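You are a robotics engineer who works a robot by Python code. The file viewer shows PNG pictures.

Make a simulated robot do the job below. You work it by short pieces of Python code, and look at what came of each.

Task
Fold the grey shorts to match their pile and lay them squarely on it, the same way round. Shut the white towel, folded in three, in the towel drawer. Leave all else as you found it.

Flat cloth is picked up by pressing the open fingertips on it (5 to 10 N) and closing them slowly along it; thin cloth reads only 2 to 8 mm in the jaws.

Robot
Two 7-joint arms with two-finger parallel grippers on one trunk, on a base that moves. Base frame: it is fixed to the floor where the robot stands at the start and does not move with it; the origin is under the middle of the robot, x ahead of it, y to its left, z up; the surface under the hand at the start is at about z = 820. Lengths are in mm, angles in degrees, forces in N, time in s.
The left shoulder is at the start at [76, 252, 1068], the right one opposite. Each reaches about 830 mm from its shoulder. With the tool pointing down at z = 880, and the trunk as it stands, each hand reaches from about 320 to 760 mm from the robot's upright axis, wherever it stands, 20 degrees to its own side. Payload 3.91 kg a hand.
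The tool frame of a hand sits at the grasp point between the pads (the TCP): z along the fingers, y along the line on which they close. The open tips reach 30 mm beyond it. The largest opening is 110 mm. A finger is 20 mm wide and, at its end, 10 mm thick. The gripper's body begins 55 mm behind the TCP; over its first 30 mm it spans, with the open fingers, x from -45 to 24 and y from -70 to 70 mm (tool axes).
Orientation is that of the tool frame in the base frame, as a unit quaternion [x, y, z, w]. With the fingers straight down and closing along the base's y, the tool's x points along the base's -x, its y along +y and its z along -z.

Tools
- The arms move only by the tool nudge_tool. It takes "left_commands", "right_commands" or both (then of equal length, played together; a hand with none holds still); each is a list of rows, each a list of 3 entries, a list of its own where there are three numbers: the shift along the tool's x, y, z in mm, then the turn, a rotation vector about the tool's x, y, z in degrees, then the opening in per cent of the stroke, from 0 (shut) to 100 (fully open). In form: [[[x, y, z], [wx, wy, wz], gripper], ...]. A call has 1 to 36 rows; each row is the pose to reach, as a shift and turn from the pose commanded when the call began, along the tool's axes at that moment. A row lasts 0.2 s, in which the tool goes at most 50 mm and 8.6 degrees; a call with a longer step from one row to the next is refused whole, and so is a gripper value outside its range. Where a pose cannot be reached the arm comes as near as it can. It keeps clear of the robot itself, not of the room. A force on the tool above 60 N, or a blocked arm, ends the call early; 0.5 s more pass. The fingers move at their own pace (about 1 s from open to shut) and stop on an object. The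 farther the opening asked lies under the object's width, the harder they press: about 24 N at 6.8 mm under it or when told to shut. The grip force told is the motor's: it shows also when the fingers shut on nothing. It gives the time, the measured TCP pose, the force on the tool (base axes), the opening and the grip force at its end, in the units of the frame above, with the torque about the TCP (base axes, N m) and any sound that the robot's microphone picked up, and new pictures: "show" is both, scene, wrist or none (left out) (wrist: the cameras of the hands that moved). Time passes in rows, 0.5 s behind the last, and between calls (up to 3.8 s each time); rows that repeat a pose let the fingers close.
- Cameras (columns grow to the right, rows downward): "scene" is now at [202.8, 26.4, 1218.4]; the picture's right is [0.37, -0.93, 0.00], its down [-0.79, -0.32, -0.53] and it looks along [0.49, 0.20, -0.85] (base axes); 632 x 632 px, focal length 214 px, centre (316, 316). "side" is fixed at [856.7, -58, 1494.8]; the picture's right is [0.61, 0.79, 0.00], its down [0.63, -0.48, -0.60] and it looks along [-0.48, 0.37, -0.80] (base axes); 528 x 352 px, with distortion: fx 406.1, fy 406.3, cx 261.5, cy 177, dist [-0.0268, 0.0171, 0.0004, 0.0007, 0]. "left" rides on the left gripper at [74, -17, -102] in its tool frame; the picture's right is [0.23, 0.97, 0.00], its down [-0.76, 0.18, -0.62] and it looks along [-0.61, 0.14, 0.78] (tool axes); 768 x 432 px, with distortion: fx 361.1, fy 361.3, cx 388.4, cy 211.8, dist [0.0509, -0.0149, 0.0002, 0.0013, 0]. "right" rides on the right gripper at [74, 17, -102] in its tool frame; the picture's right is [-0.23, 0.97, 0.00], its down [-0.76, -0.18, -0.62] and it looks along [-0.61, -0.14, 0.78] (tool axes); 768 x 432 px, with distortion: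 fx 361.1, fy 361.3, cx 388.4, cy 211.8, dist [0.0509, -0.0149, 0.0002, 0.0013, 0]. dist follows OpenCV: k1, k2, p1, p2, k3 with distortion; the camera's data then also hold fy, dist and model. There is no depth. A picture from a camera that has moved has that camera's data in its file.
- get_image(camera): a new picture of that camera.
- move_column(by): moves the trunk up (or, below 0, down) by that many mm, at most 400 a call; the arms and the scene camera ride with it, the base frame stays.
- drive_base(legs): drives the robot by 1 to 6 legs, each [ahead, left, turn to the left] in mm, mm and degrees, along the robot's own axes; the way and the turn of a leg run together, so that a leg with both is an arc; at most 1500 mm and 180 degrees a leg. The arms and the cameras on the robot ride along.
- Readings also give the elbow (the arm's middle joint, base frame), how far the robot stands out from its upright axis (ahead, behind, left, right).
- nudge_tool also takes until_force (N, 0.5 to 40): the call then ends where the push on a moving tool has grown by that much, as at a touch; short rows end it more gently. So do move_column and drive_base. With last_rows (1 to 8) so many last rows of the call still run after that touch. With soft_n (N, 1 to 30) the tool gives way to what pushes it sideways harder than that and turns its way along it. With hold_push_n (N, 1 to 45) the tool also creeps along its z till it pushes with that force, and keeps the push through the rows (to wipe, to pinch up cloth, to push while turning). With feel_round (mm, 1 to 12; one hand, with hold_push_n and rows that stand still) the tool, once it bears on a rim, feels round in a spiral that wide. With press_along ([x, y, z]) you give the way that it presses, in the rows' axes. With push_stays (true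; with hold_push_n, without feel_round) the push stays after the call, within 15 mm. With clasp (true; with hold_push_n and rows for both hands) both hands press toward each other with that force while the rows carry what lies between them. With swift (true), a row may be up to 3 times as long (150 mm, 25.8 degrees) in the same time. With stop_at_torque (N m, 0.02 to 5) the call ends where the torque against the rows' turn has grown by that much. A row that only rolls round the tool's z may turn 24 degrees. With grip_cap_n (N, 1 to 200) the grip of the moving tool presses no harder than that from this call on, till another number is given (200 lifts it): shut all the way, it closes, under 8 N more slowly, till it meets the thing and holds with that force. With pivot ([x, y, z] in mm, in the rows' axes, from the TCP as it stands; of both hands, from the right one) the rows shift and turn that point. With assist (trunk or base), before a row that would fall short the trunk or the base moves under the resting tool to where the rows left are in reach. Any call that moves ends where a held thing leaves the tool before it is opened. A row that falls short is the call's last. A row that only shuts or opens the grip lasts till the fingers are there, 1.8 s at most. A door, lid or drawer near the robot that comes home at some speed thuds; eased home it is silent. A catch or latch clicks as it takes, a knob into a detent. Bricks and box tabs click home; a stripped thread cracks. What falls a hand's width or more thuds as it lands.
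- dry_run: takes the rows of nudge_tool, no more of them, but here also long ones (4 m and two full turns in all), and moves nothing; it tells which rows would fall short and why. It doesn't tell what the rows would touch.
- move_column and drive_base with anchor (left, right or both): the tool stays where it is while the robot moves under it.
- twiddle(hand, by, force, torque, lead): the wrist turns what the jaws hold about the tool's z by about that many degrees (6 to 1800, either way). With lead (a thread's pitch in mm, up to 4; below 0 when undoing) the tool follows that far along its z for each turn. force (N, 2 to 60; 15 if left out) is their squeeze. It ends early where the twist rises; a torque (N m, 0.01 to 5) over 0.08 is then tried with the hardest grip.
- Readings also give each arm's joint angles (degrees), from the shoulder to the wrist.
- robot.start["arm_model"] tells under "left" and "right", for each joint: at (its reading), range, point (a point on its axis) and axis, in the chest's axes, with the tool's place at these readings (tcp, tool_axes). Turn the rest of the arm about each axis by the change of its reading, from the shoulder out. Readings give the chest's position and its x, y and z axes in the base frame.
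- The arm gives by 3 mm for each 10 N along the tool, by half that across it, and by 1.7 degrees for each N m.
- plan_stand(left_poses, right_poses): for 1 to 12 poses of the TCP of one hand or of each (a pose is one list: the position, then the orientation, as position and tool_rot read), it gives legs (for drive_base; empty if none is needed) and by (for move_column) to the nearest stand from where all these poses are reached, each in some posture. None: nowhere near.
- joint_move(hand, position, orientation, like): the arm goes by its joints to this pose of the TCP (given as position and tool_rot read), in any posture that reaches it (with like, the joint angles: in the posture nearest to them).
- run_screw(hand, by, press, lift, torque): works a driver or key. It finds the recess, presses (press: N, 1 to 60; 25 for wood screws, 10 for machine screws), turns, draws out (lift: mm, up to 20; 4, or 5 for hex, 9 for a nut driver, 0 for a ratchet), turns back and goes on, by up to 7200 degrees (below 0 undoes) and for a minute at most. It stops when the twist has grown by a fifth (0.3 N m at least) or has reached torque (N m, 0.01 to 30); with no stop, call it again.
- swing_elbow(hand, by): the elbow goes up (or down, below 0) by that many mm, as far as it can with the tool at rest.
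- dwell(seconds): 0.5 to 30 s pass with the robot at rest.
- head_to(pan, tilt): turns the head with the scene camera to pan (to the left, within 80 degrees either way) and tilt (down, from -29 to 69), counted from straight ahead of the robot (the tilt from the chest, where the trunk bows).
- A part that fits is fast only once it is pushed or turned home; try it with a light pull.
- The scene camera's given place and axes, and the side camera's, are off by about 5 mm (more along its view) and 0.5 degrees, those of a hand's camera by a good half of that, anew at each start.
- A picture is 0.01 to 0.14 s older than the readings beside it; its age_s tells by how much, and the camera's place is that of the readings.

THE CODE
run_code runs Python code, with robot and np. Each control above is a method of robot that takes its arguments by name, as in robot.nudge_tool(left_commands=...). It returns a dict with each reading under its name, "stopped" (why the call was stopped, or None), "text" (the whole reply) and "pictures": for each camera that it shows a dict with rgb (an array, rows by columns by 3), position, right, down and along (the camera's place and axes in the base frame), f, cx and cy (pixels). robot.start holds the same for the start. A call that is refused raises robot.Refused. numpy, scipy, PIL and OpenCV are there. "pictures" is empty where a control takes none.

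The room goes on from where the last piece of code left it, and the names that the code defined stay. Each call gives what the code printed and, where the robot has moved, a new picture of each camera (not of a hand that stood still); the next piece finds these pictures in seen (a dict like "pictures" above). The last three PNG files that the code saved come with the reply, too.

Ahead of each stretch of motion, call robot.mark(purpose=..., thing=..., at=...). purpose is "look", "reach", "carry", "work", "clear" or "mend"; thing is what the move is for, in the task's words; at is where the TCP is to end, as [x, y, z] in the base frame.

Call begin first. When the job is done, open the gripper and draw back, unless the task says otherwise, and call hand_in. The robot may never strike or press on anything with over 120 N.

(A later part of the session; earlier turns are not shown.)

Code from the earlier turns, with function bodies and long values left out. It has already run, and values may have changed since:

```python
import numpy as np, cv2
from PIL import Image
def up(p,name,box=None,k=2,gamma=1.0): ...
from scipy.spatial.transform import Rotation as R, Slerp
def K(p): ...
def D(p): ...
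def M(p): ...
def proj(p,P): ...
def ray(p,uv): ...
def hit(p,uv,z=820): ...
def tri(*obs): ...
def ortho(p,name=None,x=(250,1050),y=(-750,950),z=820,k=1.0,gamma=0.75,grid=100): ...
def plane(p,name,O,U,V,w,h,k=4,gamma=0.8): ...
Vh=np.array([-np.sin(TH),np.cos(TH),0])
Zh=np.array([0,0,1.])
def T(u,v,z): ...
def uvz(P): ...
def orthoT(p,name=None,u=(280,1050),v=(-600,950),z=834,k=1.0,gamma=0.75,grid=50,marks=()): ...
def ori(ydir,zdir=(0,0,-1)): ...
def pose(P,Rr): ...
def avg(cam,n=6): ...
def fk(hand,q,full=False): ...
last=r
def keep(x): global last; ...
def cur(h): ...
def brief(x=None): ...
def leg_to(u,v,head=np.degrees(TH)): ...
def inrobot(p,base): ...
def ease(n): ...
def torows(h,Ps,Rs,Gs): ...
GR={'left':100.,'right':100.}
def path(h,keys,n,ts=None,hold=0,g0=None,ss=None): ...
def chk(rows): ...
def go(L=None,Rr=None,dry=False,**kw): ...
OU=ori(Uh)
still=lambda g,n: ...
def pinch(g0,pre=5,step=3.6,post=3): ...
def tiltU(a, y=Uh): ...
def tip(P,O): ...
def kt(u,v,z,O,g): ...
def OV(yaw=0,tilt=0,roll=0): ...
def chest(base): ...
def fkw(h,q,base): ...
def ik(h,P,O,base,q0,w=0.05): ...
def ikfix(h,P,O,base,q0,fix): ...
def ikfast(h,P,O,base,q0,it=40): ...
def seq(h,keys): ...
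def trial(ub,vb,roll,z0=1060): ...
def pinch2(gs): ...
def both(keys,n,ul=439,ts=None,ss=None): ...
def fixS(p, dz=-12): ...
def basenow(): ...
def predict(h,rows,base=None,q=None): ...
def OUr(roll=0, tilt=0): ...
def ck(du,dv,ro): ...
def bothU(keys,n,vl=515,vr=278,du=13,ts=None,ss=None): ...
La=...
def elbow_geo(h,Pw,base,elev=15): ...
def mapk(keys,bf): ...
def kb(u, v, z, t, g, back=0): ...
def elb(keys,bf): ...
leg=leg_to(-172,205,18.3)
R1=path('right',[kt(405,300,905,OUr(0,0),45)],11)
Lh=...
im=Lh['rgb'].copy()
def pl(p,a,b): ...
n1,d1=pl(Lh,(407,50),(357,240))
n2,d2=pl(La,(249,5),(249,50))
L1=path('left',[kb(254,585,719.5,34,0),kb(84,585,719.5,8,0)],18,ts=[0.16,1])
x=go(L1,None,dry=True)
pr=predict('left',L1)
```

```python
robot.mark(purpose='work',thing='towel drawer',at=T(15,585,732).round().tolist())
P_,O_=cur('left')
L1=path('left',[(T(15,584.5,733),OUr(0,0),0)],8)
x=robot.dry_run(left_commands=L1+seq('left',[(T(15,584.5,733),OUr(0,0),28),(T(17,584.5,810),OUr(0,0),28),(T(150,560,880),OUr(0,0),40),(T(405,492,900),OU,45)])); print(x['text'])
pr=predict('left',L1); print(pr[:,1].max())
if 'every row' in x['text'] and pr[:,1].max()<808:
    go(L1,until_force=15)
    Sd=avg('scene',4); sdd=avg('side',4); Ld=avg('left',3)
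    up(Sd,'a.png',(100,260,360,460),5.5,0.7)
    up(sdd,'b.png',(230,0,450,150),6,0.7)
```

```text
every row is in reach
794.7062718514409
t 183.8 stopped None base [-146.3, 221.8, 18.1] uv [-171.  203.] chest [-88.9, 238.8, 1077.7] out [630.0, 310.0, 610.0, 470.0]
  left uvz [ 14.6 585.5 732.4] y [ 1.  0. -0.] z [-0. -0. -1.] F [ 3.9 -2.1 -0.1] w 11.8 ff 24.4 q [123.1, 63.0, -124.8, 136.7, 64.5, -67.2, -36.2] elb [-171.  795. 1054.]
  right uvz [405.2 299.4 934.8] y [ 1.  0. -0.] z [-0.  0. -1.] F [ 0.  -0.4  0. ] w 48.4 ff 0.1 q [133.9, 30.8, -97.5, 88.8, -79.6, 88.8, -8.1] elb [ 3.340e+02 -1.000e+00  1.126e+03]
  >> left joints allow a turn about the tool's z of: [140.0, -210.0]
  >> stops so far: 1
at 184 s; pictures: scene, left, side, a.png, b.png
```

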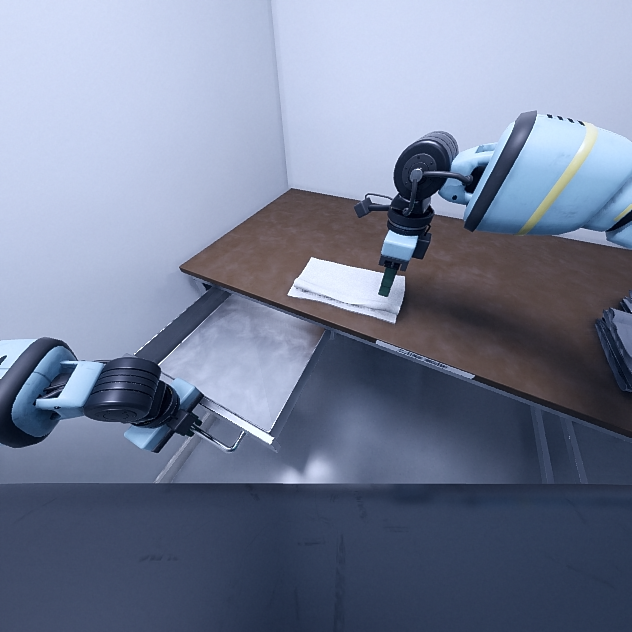

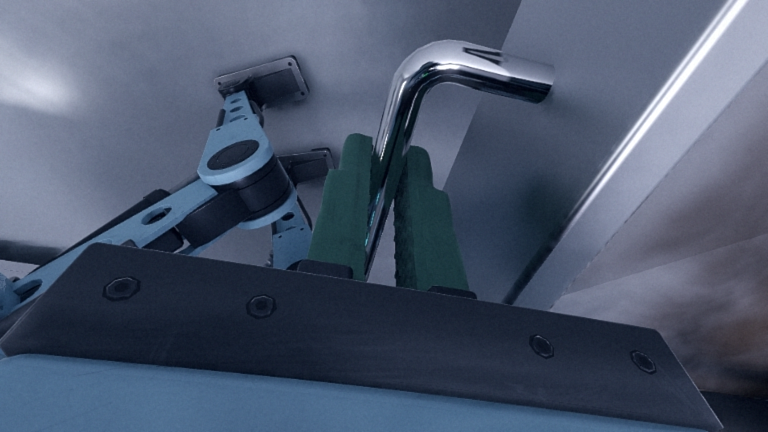

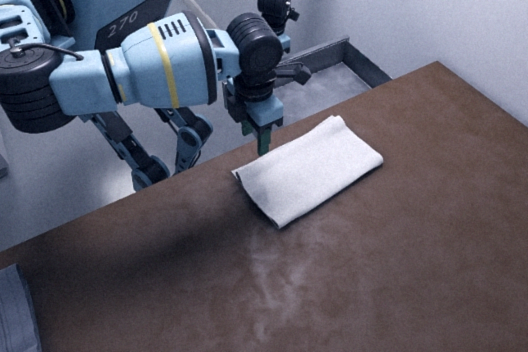

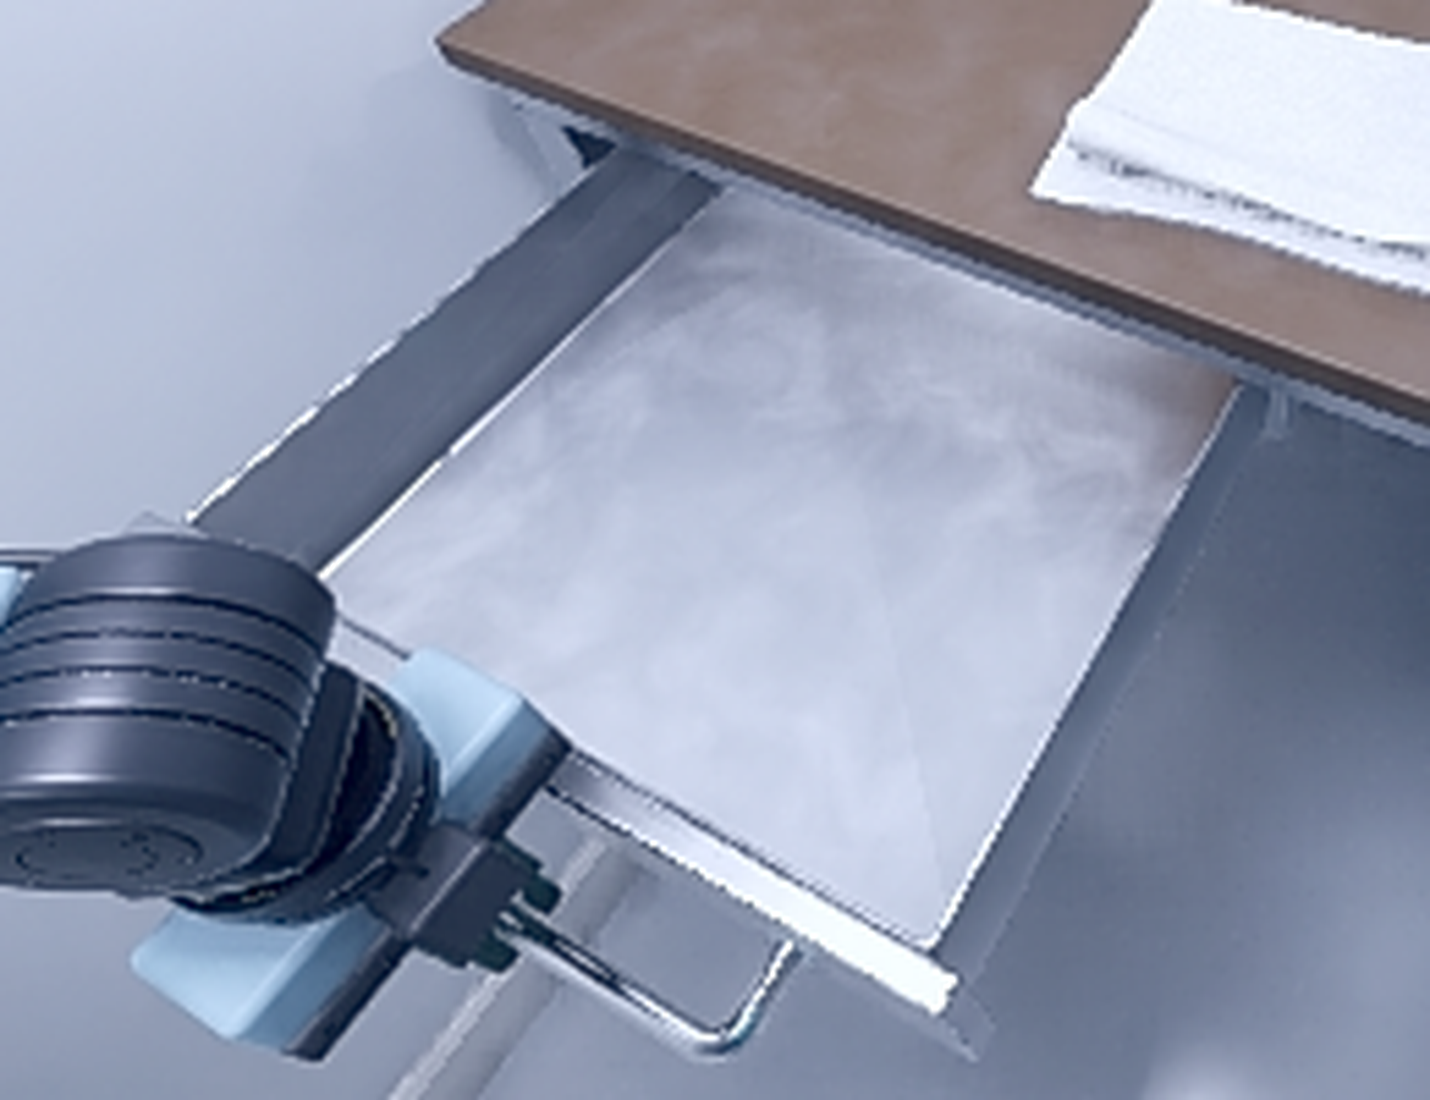

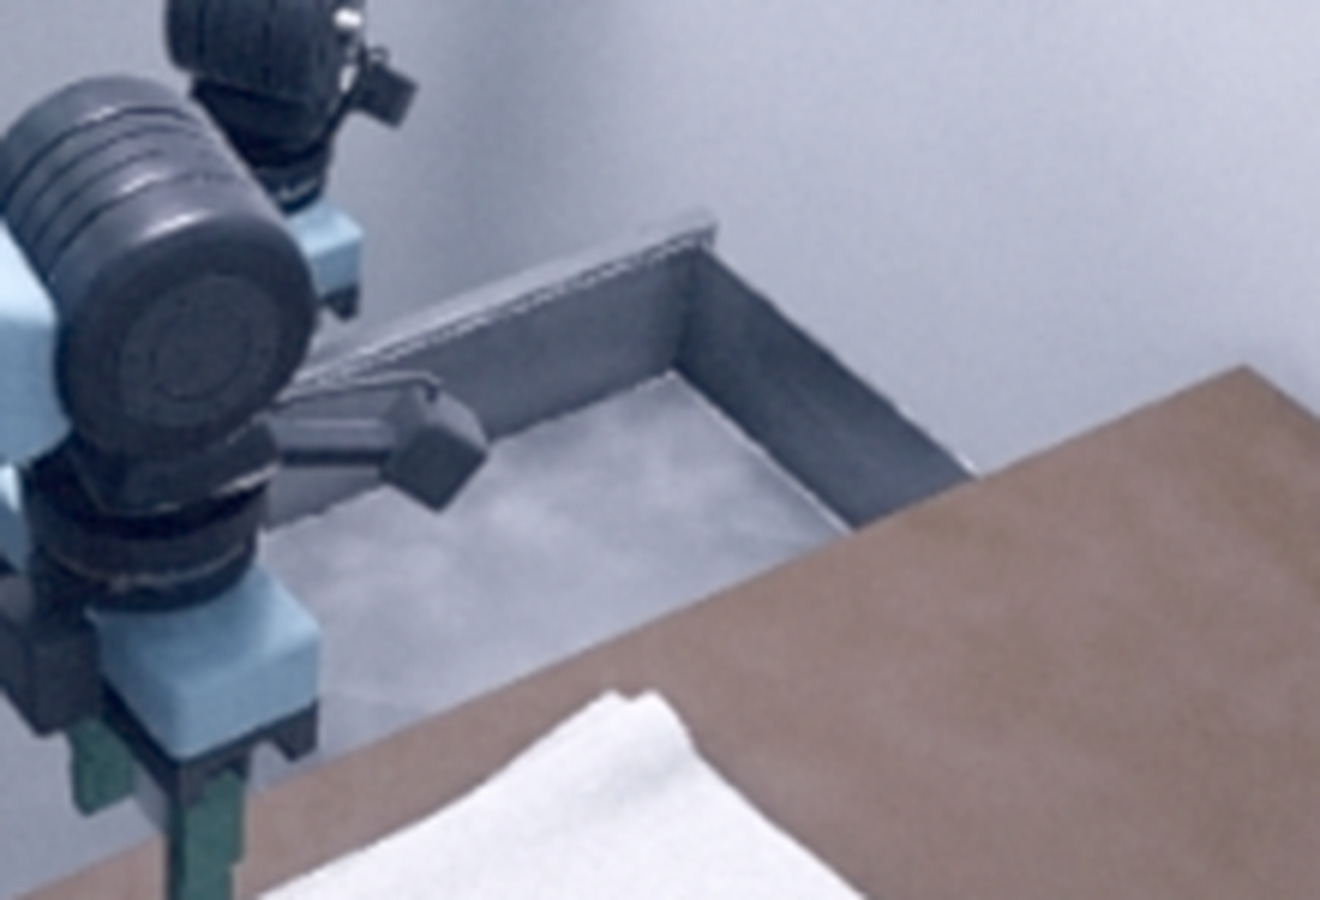

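```python
d_=fixS(Sd)
print('side top',uvz(hit(sdd,(345.8,40.8),760)).round(0),[uvz(hit(sdd,(342.5,61.7),z)).round(0) for z in (660,670,680)])
print('left wall top',uvz(hit(d_,(100+190/5.5,260+520/5.5),758)).round(0),'floor',[uvz(hit(d_,(100+325/5.5,260+575/5.5),z)).round(0) for z in (660,670,680)])
print('right wall top',uvz(hit(d_,(100+935/5.5,260+945/5.5),758)).round(0),uvz(hit(d_,(100+1238/5.5,260+385/5.5),758)).round(0))
robot.mark(purpose='clear',thing='towel drawer',at=T(17,584,812).round().tolist())
L1=path('left',[(T(15,584.5,734),OU,28),(T(18,584,812),OU,28)],7,ts=[0.3,1],ss=np.array([0.15,0.3,0.36,0.5,0.7,0.88,1]))
go(L1)
robot.mark(purpose='reach',thing='white towel',at=T(410,494,858).round().tolist())
L1=path('left',[(T(110,565,885),OU,35),(T(300,515,925),OU,42),(T(408,494,900),OUr(0,0)*R.from_rotvec([0,0,-np.radians(4.5)]),45)],14)
R1=path('right',[(T(422,294,897),OUr(0,0)*R.from_rotvec([0,0,-np.radians(4.5)]),45)],14)
x=go(L1,R1,dry=True); pr=predict('left',L1); print(pr[:,1].max())
if 'every row' in x['text'] and pr[:,1].max()<808:
    go(L1,R1)
    La=avg('left',3);Ra=avg('right',3)
    Image.fromarray(np.hstack([orthoT(La,None,u=(335,555),v=(420,570),z=831,k=4.5,grid=10,gamma=1.6),orthoT(Ra,None,u=(335,555),v=(220,370),z=828,k=4.5,grid=10,gamma=1.6)])).save('b.png')
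```

```text
side top [ 61. 815. 760.] [array([ 40., 838., 660.]), array([ 49., 829., 670.]), array([ 59., 819., 680.])]
left wall top [ 78. 804. 758.] floor [array([ 96., 820., 660.]), array([ 95., 811., 670.]), array([ 94., 801., 680.])]
right wall top [ 74. 413. 758.] [341. 413. 758.]
t 186.0 stopped None base [-146.3, 221.8, 18.1] uv [-171.  203.] chest [-89.3, 239.1, 1077.7] out [630.0, 310.0, 610.0, 470.0]
  left uvz [ 17.3 584.2 812.2] y [ 1.   -0.01 -0.01] z [-0.01  0.01 -1.  ] F [-0.2  0.4  0.2] w 30.8 ff 0.0 q [132.6, 66.6, -117.5, 142.3, 78.6, -76.4, -39.3] elb [-190.  796. 1083.]
  right uvz [404.8 299.6 934.9] y [ 1.  0. -0.] z [-0.  0. -1.] F [-0.1 -0.1  0. ] w 48.4 ff 0.1 q [133.9, 30.8, -97.5, 88.8, -79.6, 88.8, -8.1] elb [ 3.340e+02 -1.000e+00  1.126e+03]
  >> left joints allow a turn about the tool's z of: [130.0, -210.0]
  >> stops so far: 1
[(np.float64(42.6), np.float64(1.6)), (np.float64(4.0), np.float64(0.4))]
every row is in reach
796.474756222376
t 189.2 stopped None base [-146.4, 221.8, 18.1] uv [-171.  203.] chest [-89.6, 239.0, 1080.1] out [710.0, 310.0, 310.0, 470.0]
  left uvz [408.6 494.3 898.6] y [ 1.    0.08 -0.01] z [-0.01  0.   -1.  ] F [-0.2 -0.   0.1] w 49.5 ff 0.1 q [128.6, -2.3, -103.1, 42.3, 104.6, -86.4, -67.1] elb [ 109.  564. 1102.]
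  right uvz [421.3 294.3 897.7] y [1.   0.07 0.  ] z [ 0. -0. -1.] F [-0.1 -0.   0.2] w 48.4 ff 0.0 q [129.9, 31.2, -99.1, 86.8, -83.0, 85.6, -14.3] elb [ 337.   -2. 1107.]
  >> left joints allow a turn about the tool's z of: [100.0, -240.0]
  >> right joints allow a turn about the tool's z of: [190.0, -150.0]
  >> stops so far: 1
at 189 s; pictures: scene, right, left, side, b.png
```

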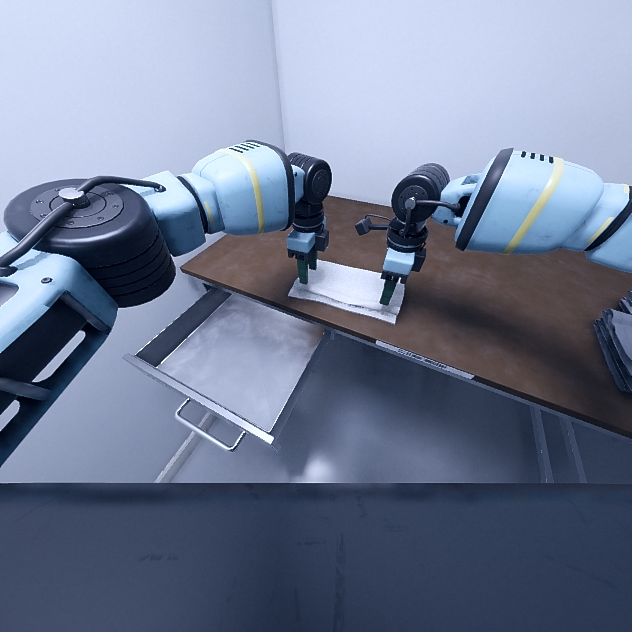

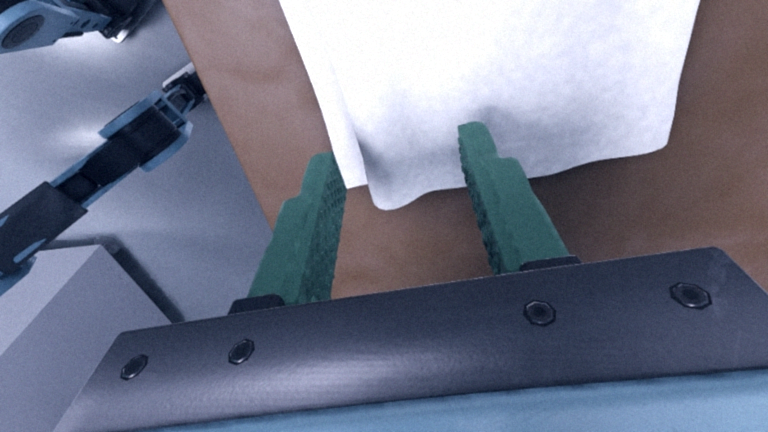

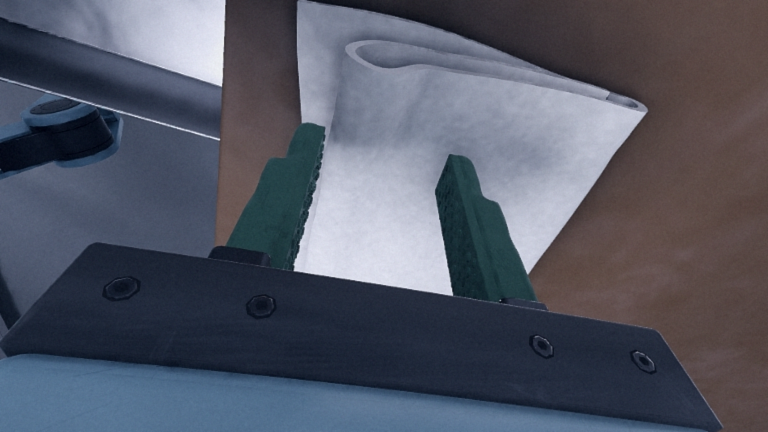

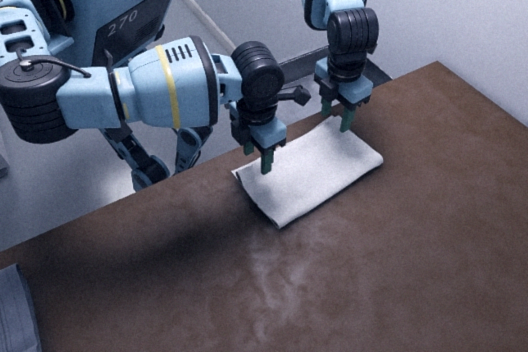

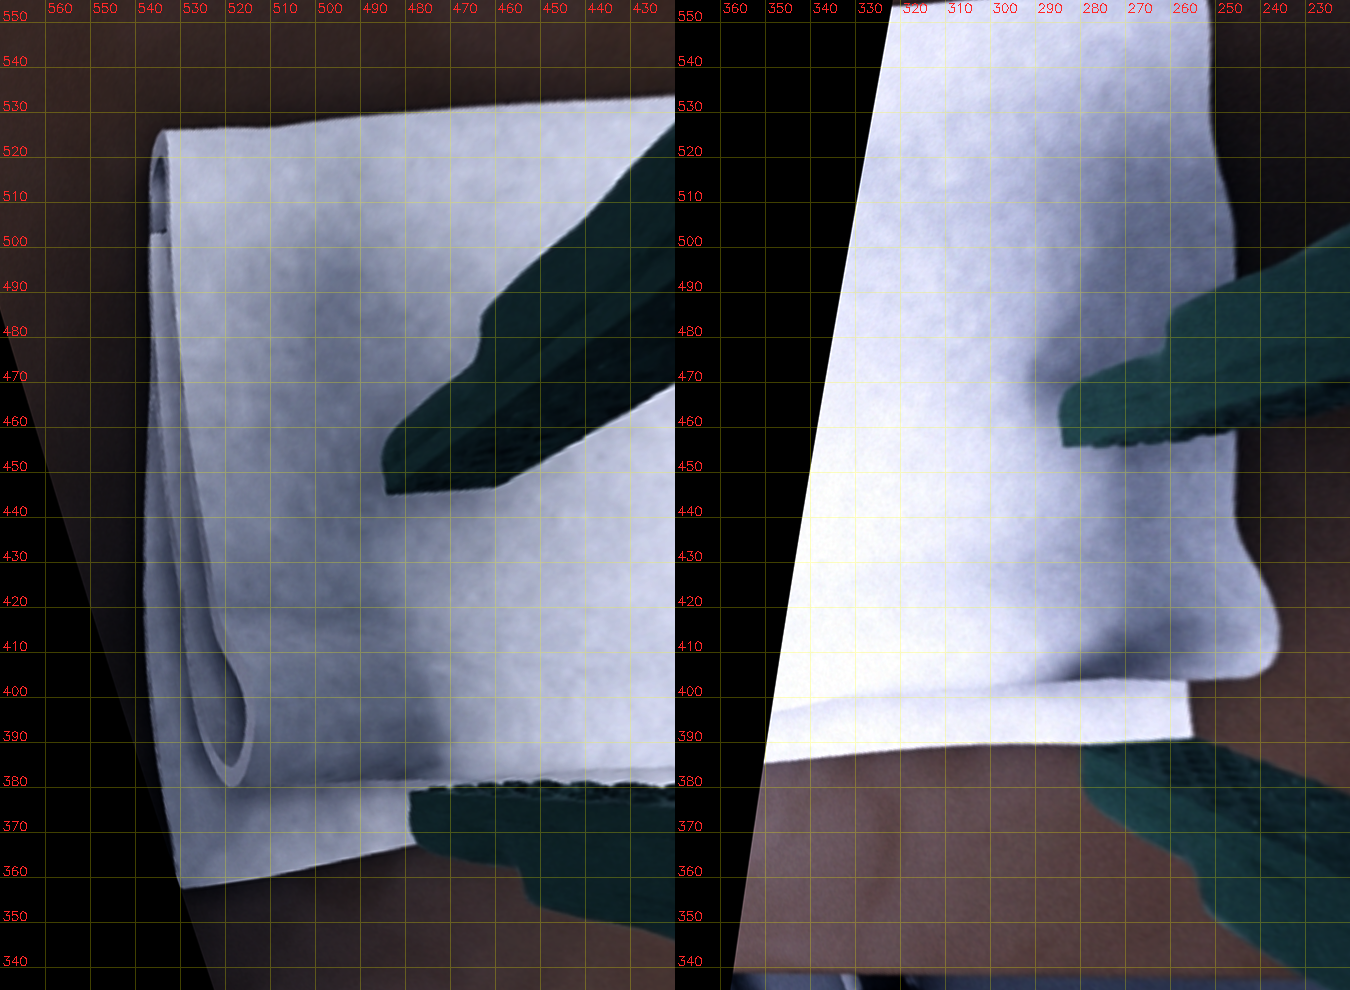

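```python
OY=lambda yaw,t=0: R.from_rotvec(Zh*np.radians(yaw))*OUr(0,t)
bf=basenow()
KL=[kt(411,497,830,OY(5),40),kt(420,497,900,OY(5),0),kt(410,520,965,OY(4),0),kt(285,685,960,OU,0),kt(290,685,800,OU,0),kt(220,685,735,OY(0,-6),0),kt(170,685,705,OY(0,-14),0),kt(180,685,686,OY(0,-12),0),kt(180,685,800,OU,45)]
KR=[kt(431,285,827,OY(5),40),kt(440,285,900,OY(5),0),kt(425,308,965,OY(4),0),kt(285,473,960,OU,0),kt(290,473,800,OU,0),kt(220,473,735,OY(0,-6),0),kt(170,473,705,OY(0,-14),0),kt(180,473,686,OY(0,-12),0),kt(180,473,800,OU,45)]
print(elb(KL,bf)); x=robot.dry_run(left_commands=seq('left',KL),right_commands=seq('right',KR)); print(x['text'])
if 'every row' in x['text']:
    go(path('left',[(T(411,497,866),OY(5),40)],4),path('right',[(T(431,285,863),OY(5),40)],4))
    robot.mark(purpose='work',thing='white towel',at=T(411,497,859).round().tolist())
    gs=[40]*6+[35,30,25,20,0,0,0]
    go(pinch2(gs),pinch2(gs),hold_push_n=8)
```

```text
[639, 616, 627, 799, 807, 829, 834, 831, 856]
every row is in reach
t 190.8 stopped None base [-146.3, 221.8, 18.1] uv [-171.  203.] chest [-89.6, 239.1, 1080.1] out [710.0, 310.0, 310.0, 480.0]
  left uvz [411.3 497.5 866.3] y [1.   0.09 0.  ] z [ 0.  0. -1.] F [0.2 0.3 1. ] w 43.4 ff 0.2 q [125.4, -2.4, -103.5, 41.7, 102.3, -83.6, -66.8] elb [ 110.  564. 1083.]
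  right uvz [431.7 284.4 862.3] y [ 1.    0.09 -0.  ] z [-0.  0. -1.] F [-0.2 -0.1  0.5] w 44.3 ff 0.1 q [126.4, 32.3, -100.0, 85.5, -85.1, 82.9, -17.7] elb [ 338.   -8. 1088.]
  >> left joints allow a turn about the tool's z of: [100.0, -240.0]
  >> right joints allow a turn about the tool's z of: [190.0, -150.0]
  >> stops so far: 1
t 195.4 stopped None base [-146.3, 221.8, 18.1] uv [-171.  203.] chest [-90.4, 238.9, 1080.2] out [710.0, 310.0, 310.0, 480.0]
  left uvz [411.1 497.5 859.7] y [1.   0.09 0.01] z [ 0.01 -0.   -1.  ] F [ 0.5 -0.7  7.4] w 8.7 ff 12.7 q [124.5, -2.2, -103.0, 41.8, 101.7, -82.8, -66.9] elb [ 110.  565. 1079.]
  right uvz [431.4 285.7 857.9] y [ 1.    0.09 -0.  ] z [-0.    0.01 -1.  ] F [1.4 1.3 8.3] w 12.3 ff 23.6 q [125.8, 32.3, -99.9, 85.7, -85.9, 82.1, -17.2] elb [ 338.   -7. 1085.]
  >> left joints allow a turn about the tool's z of: [100.0, -240.0]
  >> right joints allow a turn about the tool's z of: [190.0, -150.0]
  >> stops so far: 1
at 195 s; pictures: scene, right, left, side
```

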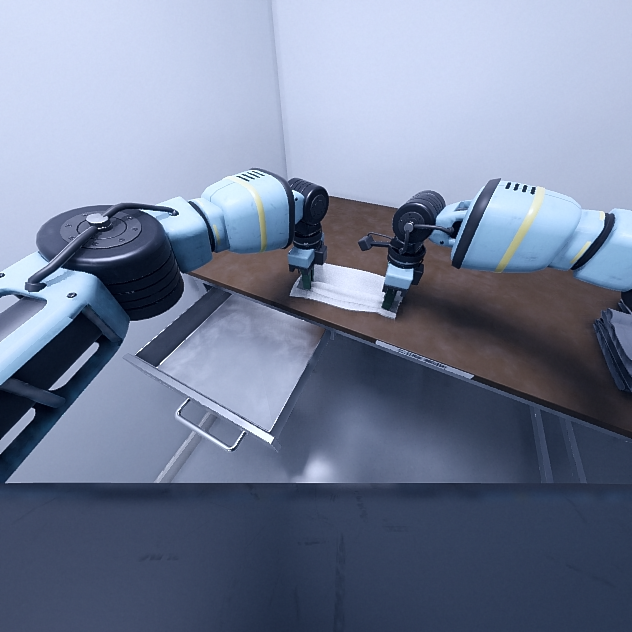

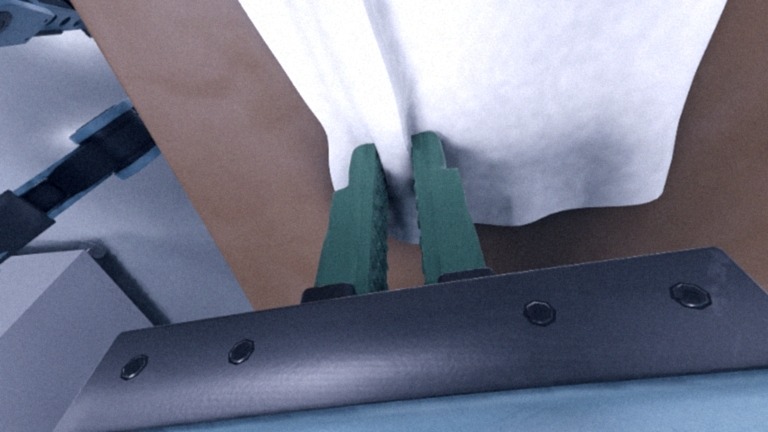

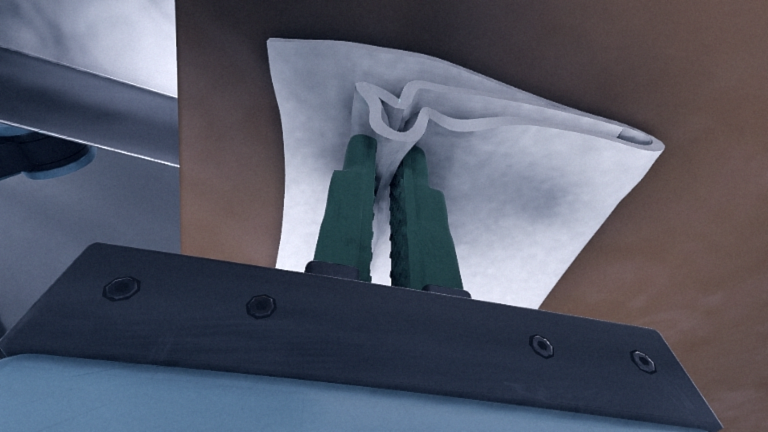

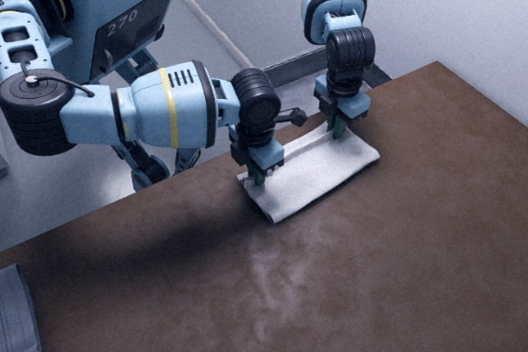

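```python
Lb=avg('left',4);Rb=avg('right',4);sdb=avg('side',4)
Image.fromarray(np.hstack([orthoT(Lb,None,u=(335,555),v=(420,570),z=826,k=4.5,grid=10,gamma=1.6),orthoT(Rb,None,u=(335,555),v=(220,370),z=824,k=4.5,grid=10,gamma=1.6)])).save('b.png')
up(Lb,'a.png',(250,20,690,240),3.4,1.2)
up(sdb,'c.png',(220,100,400,235),7,1.3)
```

```text
at 195 s; pictures: b.png, a.png, c.png
```

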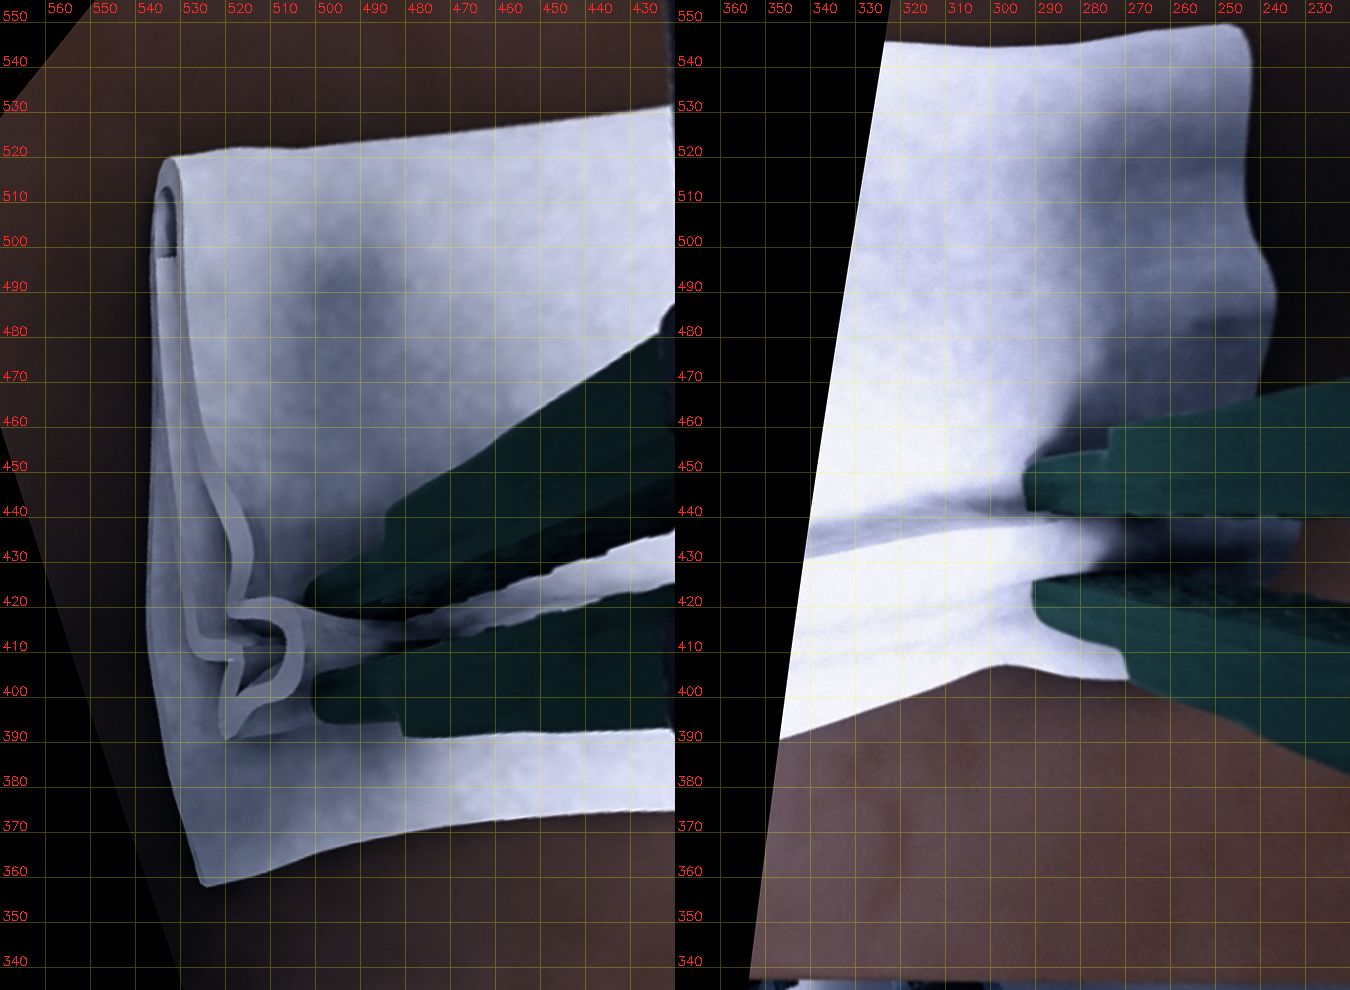

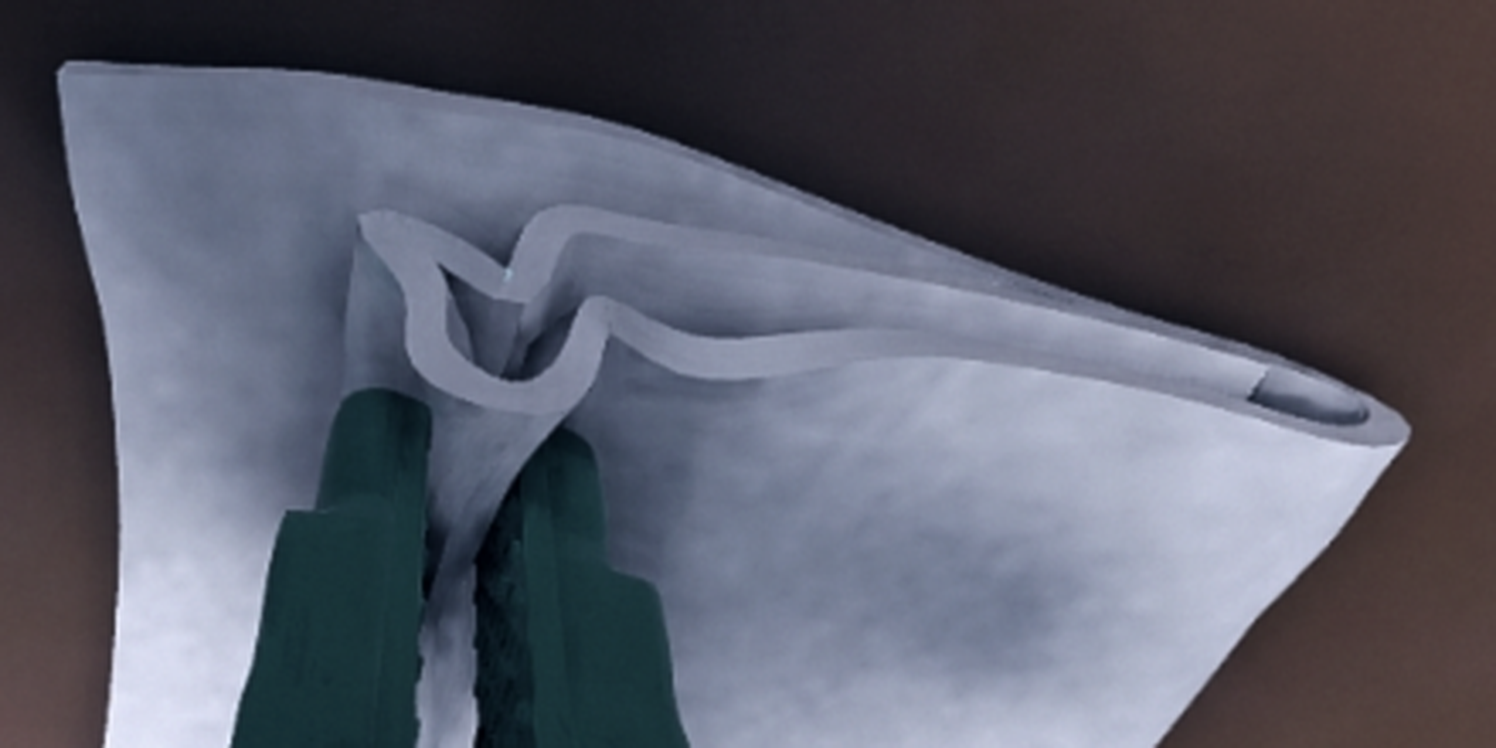

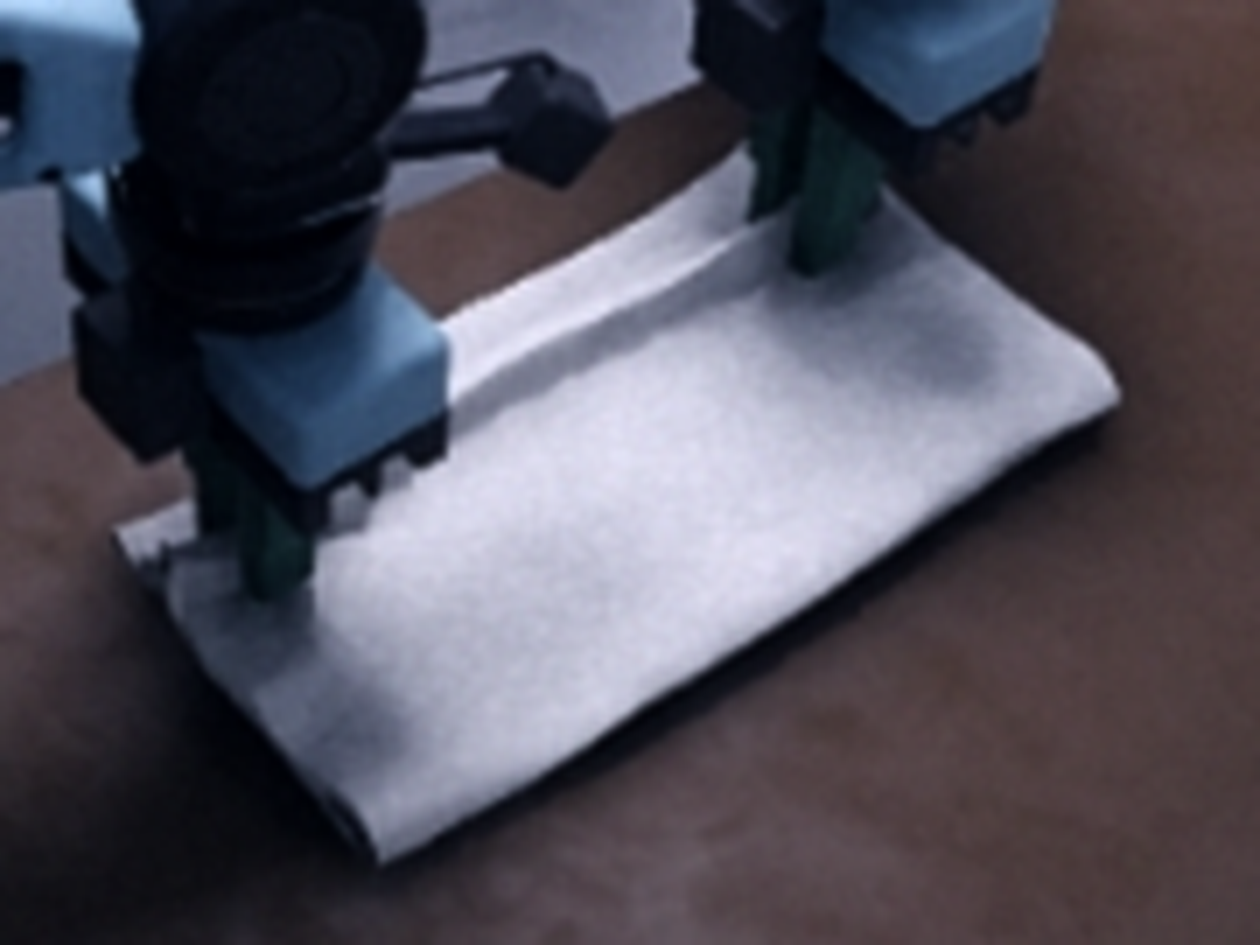

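```python
print(brief())
import inspect
print(GR)
```

```text
t 195.4 stopped None base [-146.3, 221.8, 18.1] uv [-171.  203.] chest [-90.4, 238.9, 1080.2] out [710.0, 310.0, 310.0, 480.0]
  left uvz [411.1 497.5 859.7] y [1.   0.09 0.01] z [ 0.01 -0.   -1.  ] F [ 0.5 -0.7  7.4] w 8.7 ff 12.7 q [124.5, -2.2, -103.0, 41.8, 101.7, -82.8, -66.9] elb [ 110.  565. 1079.]
  right uvz [431.4 285.7 857.9] y [ 1.    0.09 -0.  ] z [-0.    0.01 -1.  ] F [1.4 1.3 8.3] w 12.3 ff 23.6 q [125.8, 32.3, -99.9, 85.7, -85.9, 82.1, -17.2] elb [ 338.   -7. 1085.]
  >> left joints allow a turn about the tool's z of: [100.0, -240.0]
  >> right joints allow a turn about the tool's z of: [190.0, -150.0]
  >> stops so far: 1
None
{'left': 0, 'right': 0}
at 195 s; pictures: none, as the robot has not moved
```

```python
pl=avg('left',5); pr=avg('right',5); ps=avg('side',5)
up(pl,'l.png',None,1.6,1.0); up(pr,'r.png',None,1.6,1.0); up(ps,'s.png',None,2.2,1.0)
```

```text
at 195 s; pictures: l.png, r.png, s.png
```

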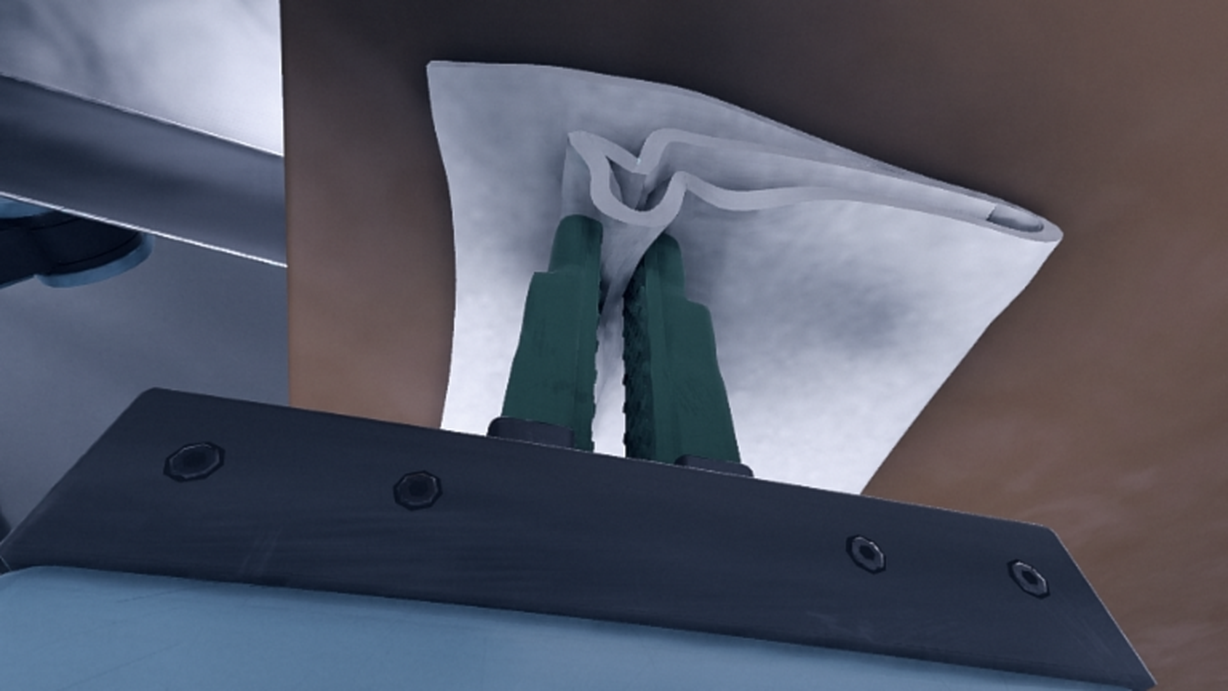

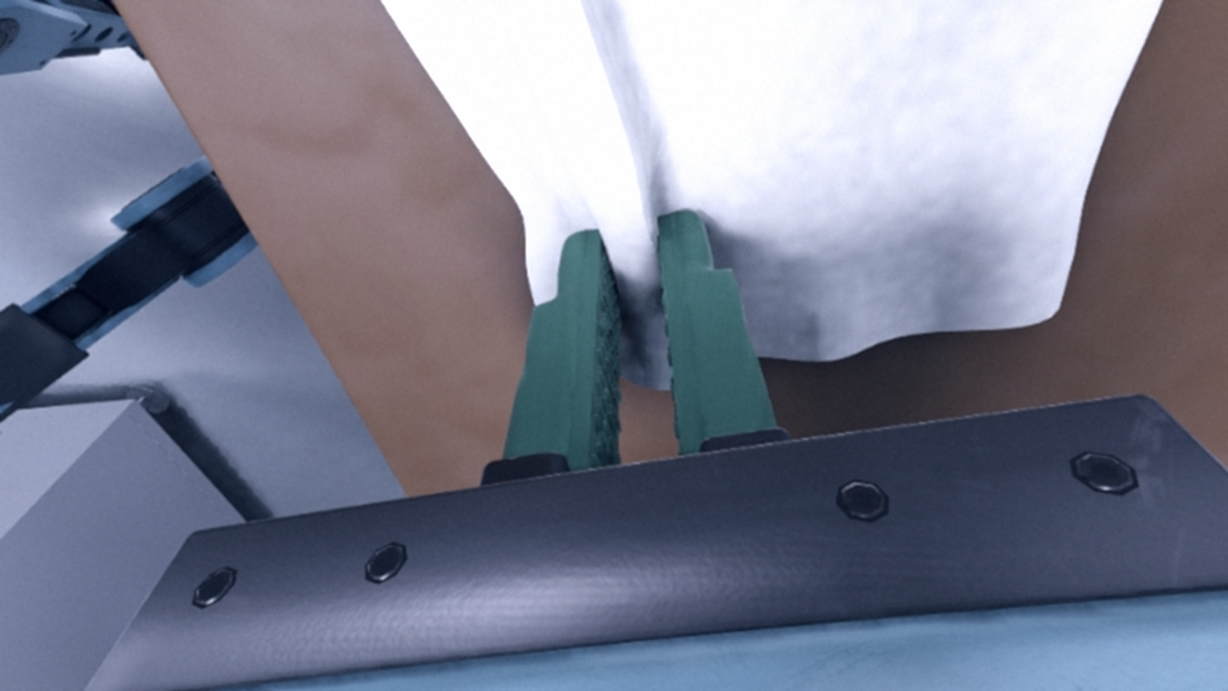

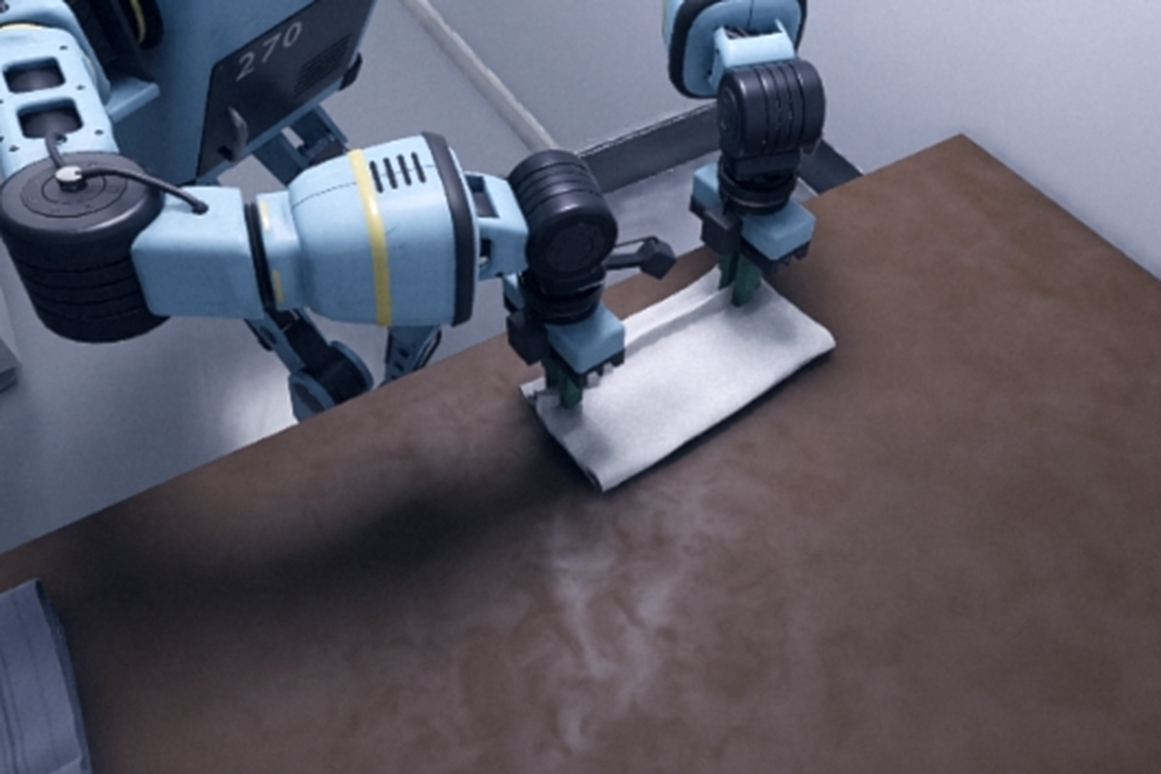

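```python
robot.mark(purpose="mend",thing="white towel",at=list(T(401,496,868)))
rows=pinch2([12,22,32,40,40])
rows+=path('left',[kt(411,497.5,840,OY(5,1),42),kt(403,496.5,841,OY(5,4.5),44)],4,g0=40)
x=go(rows,dry=True)
if 'every row' in x['text']:
    x=go(rows)
    pl=avg('left',4); up(pl,'l.png',None,1.6,1.0)
    orthoT(pl,'o.png',u=(320,580),v=(420,600),z=826,k=4,grid=20,gamma=1.0)
```

```text
[(np.float64(5.5), np.float64(2.0))]
every row is in reach
t 209.8 stopped None base [-146.3, 221.8, 18.1] uv [-171.  203.] chest [-90.0, 239.2, 1080.2] out [700.0, 310.0, 320.0, 480.0]
  left uvz [401.3 496.6 866.2] y [0.99 0.09 0.07] z [ 0.07  0.01 -1.  ] F [0.  0.5 0.1] w 47.1 ff 0.1 q [126.3, 3.5, -102.8, 54.3, 99.1, -79.0, -60.1] elb [  98.  596. 1089.]
  right uvz [431.6 285.6 857.8] y [1.   0.09 0.  ] z [ 0.    0.01 -1.  ] F [0.5 0.7 8.6] w 12.2 ff 23.3 q [125.8, 32.3, -99.9, 85.7, -85.8, 82.2, -17.2] elb [ 338.   -7. 1085.]
  >> left joints allow a turn about the tool's z of: [110.0, -230.0]
  >> stops so far: 1
at 210 s; pictures: scene, left, side, l.png, o.png
```

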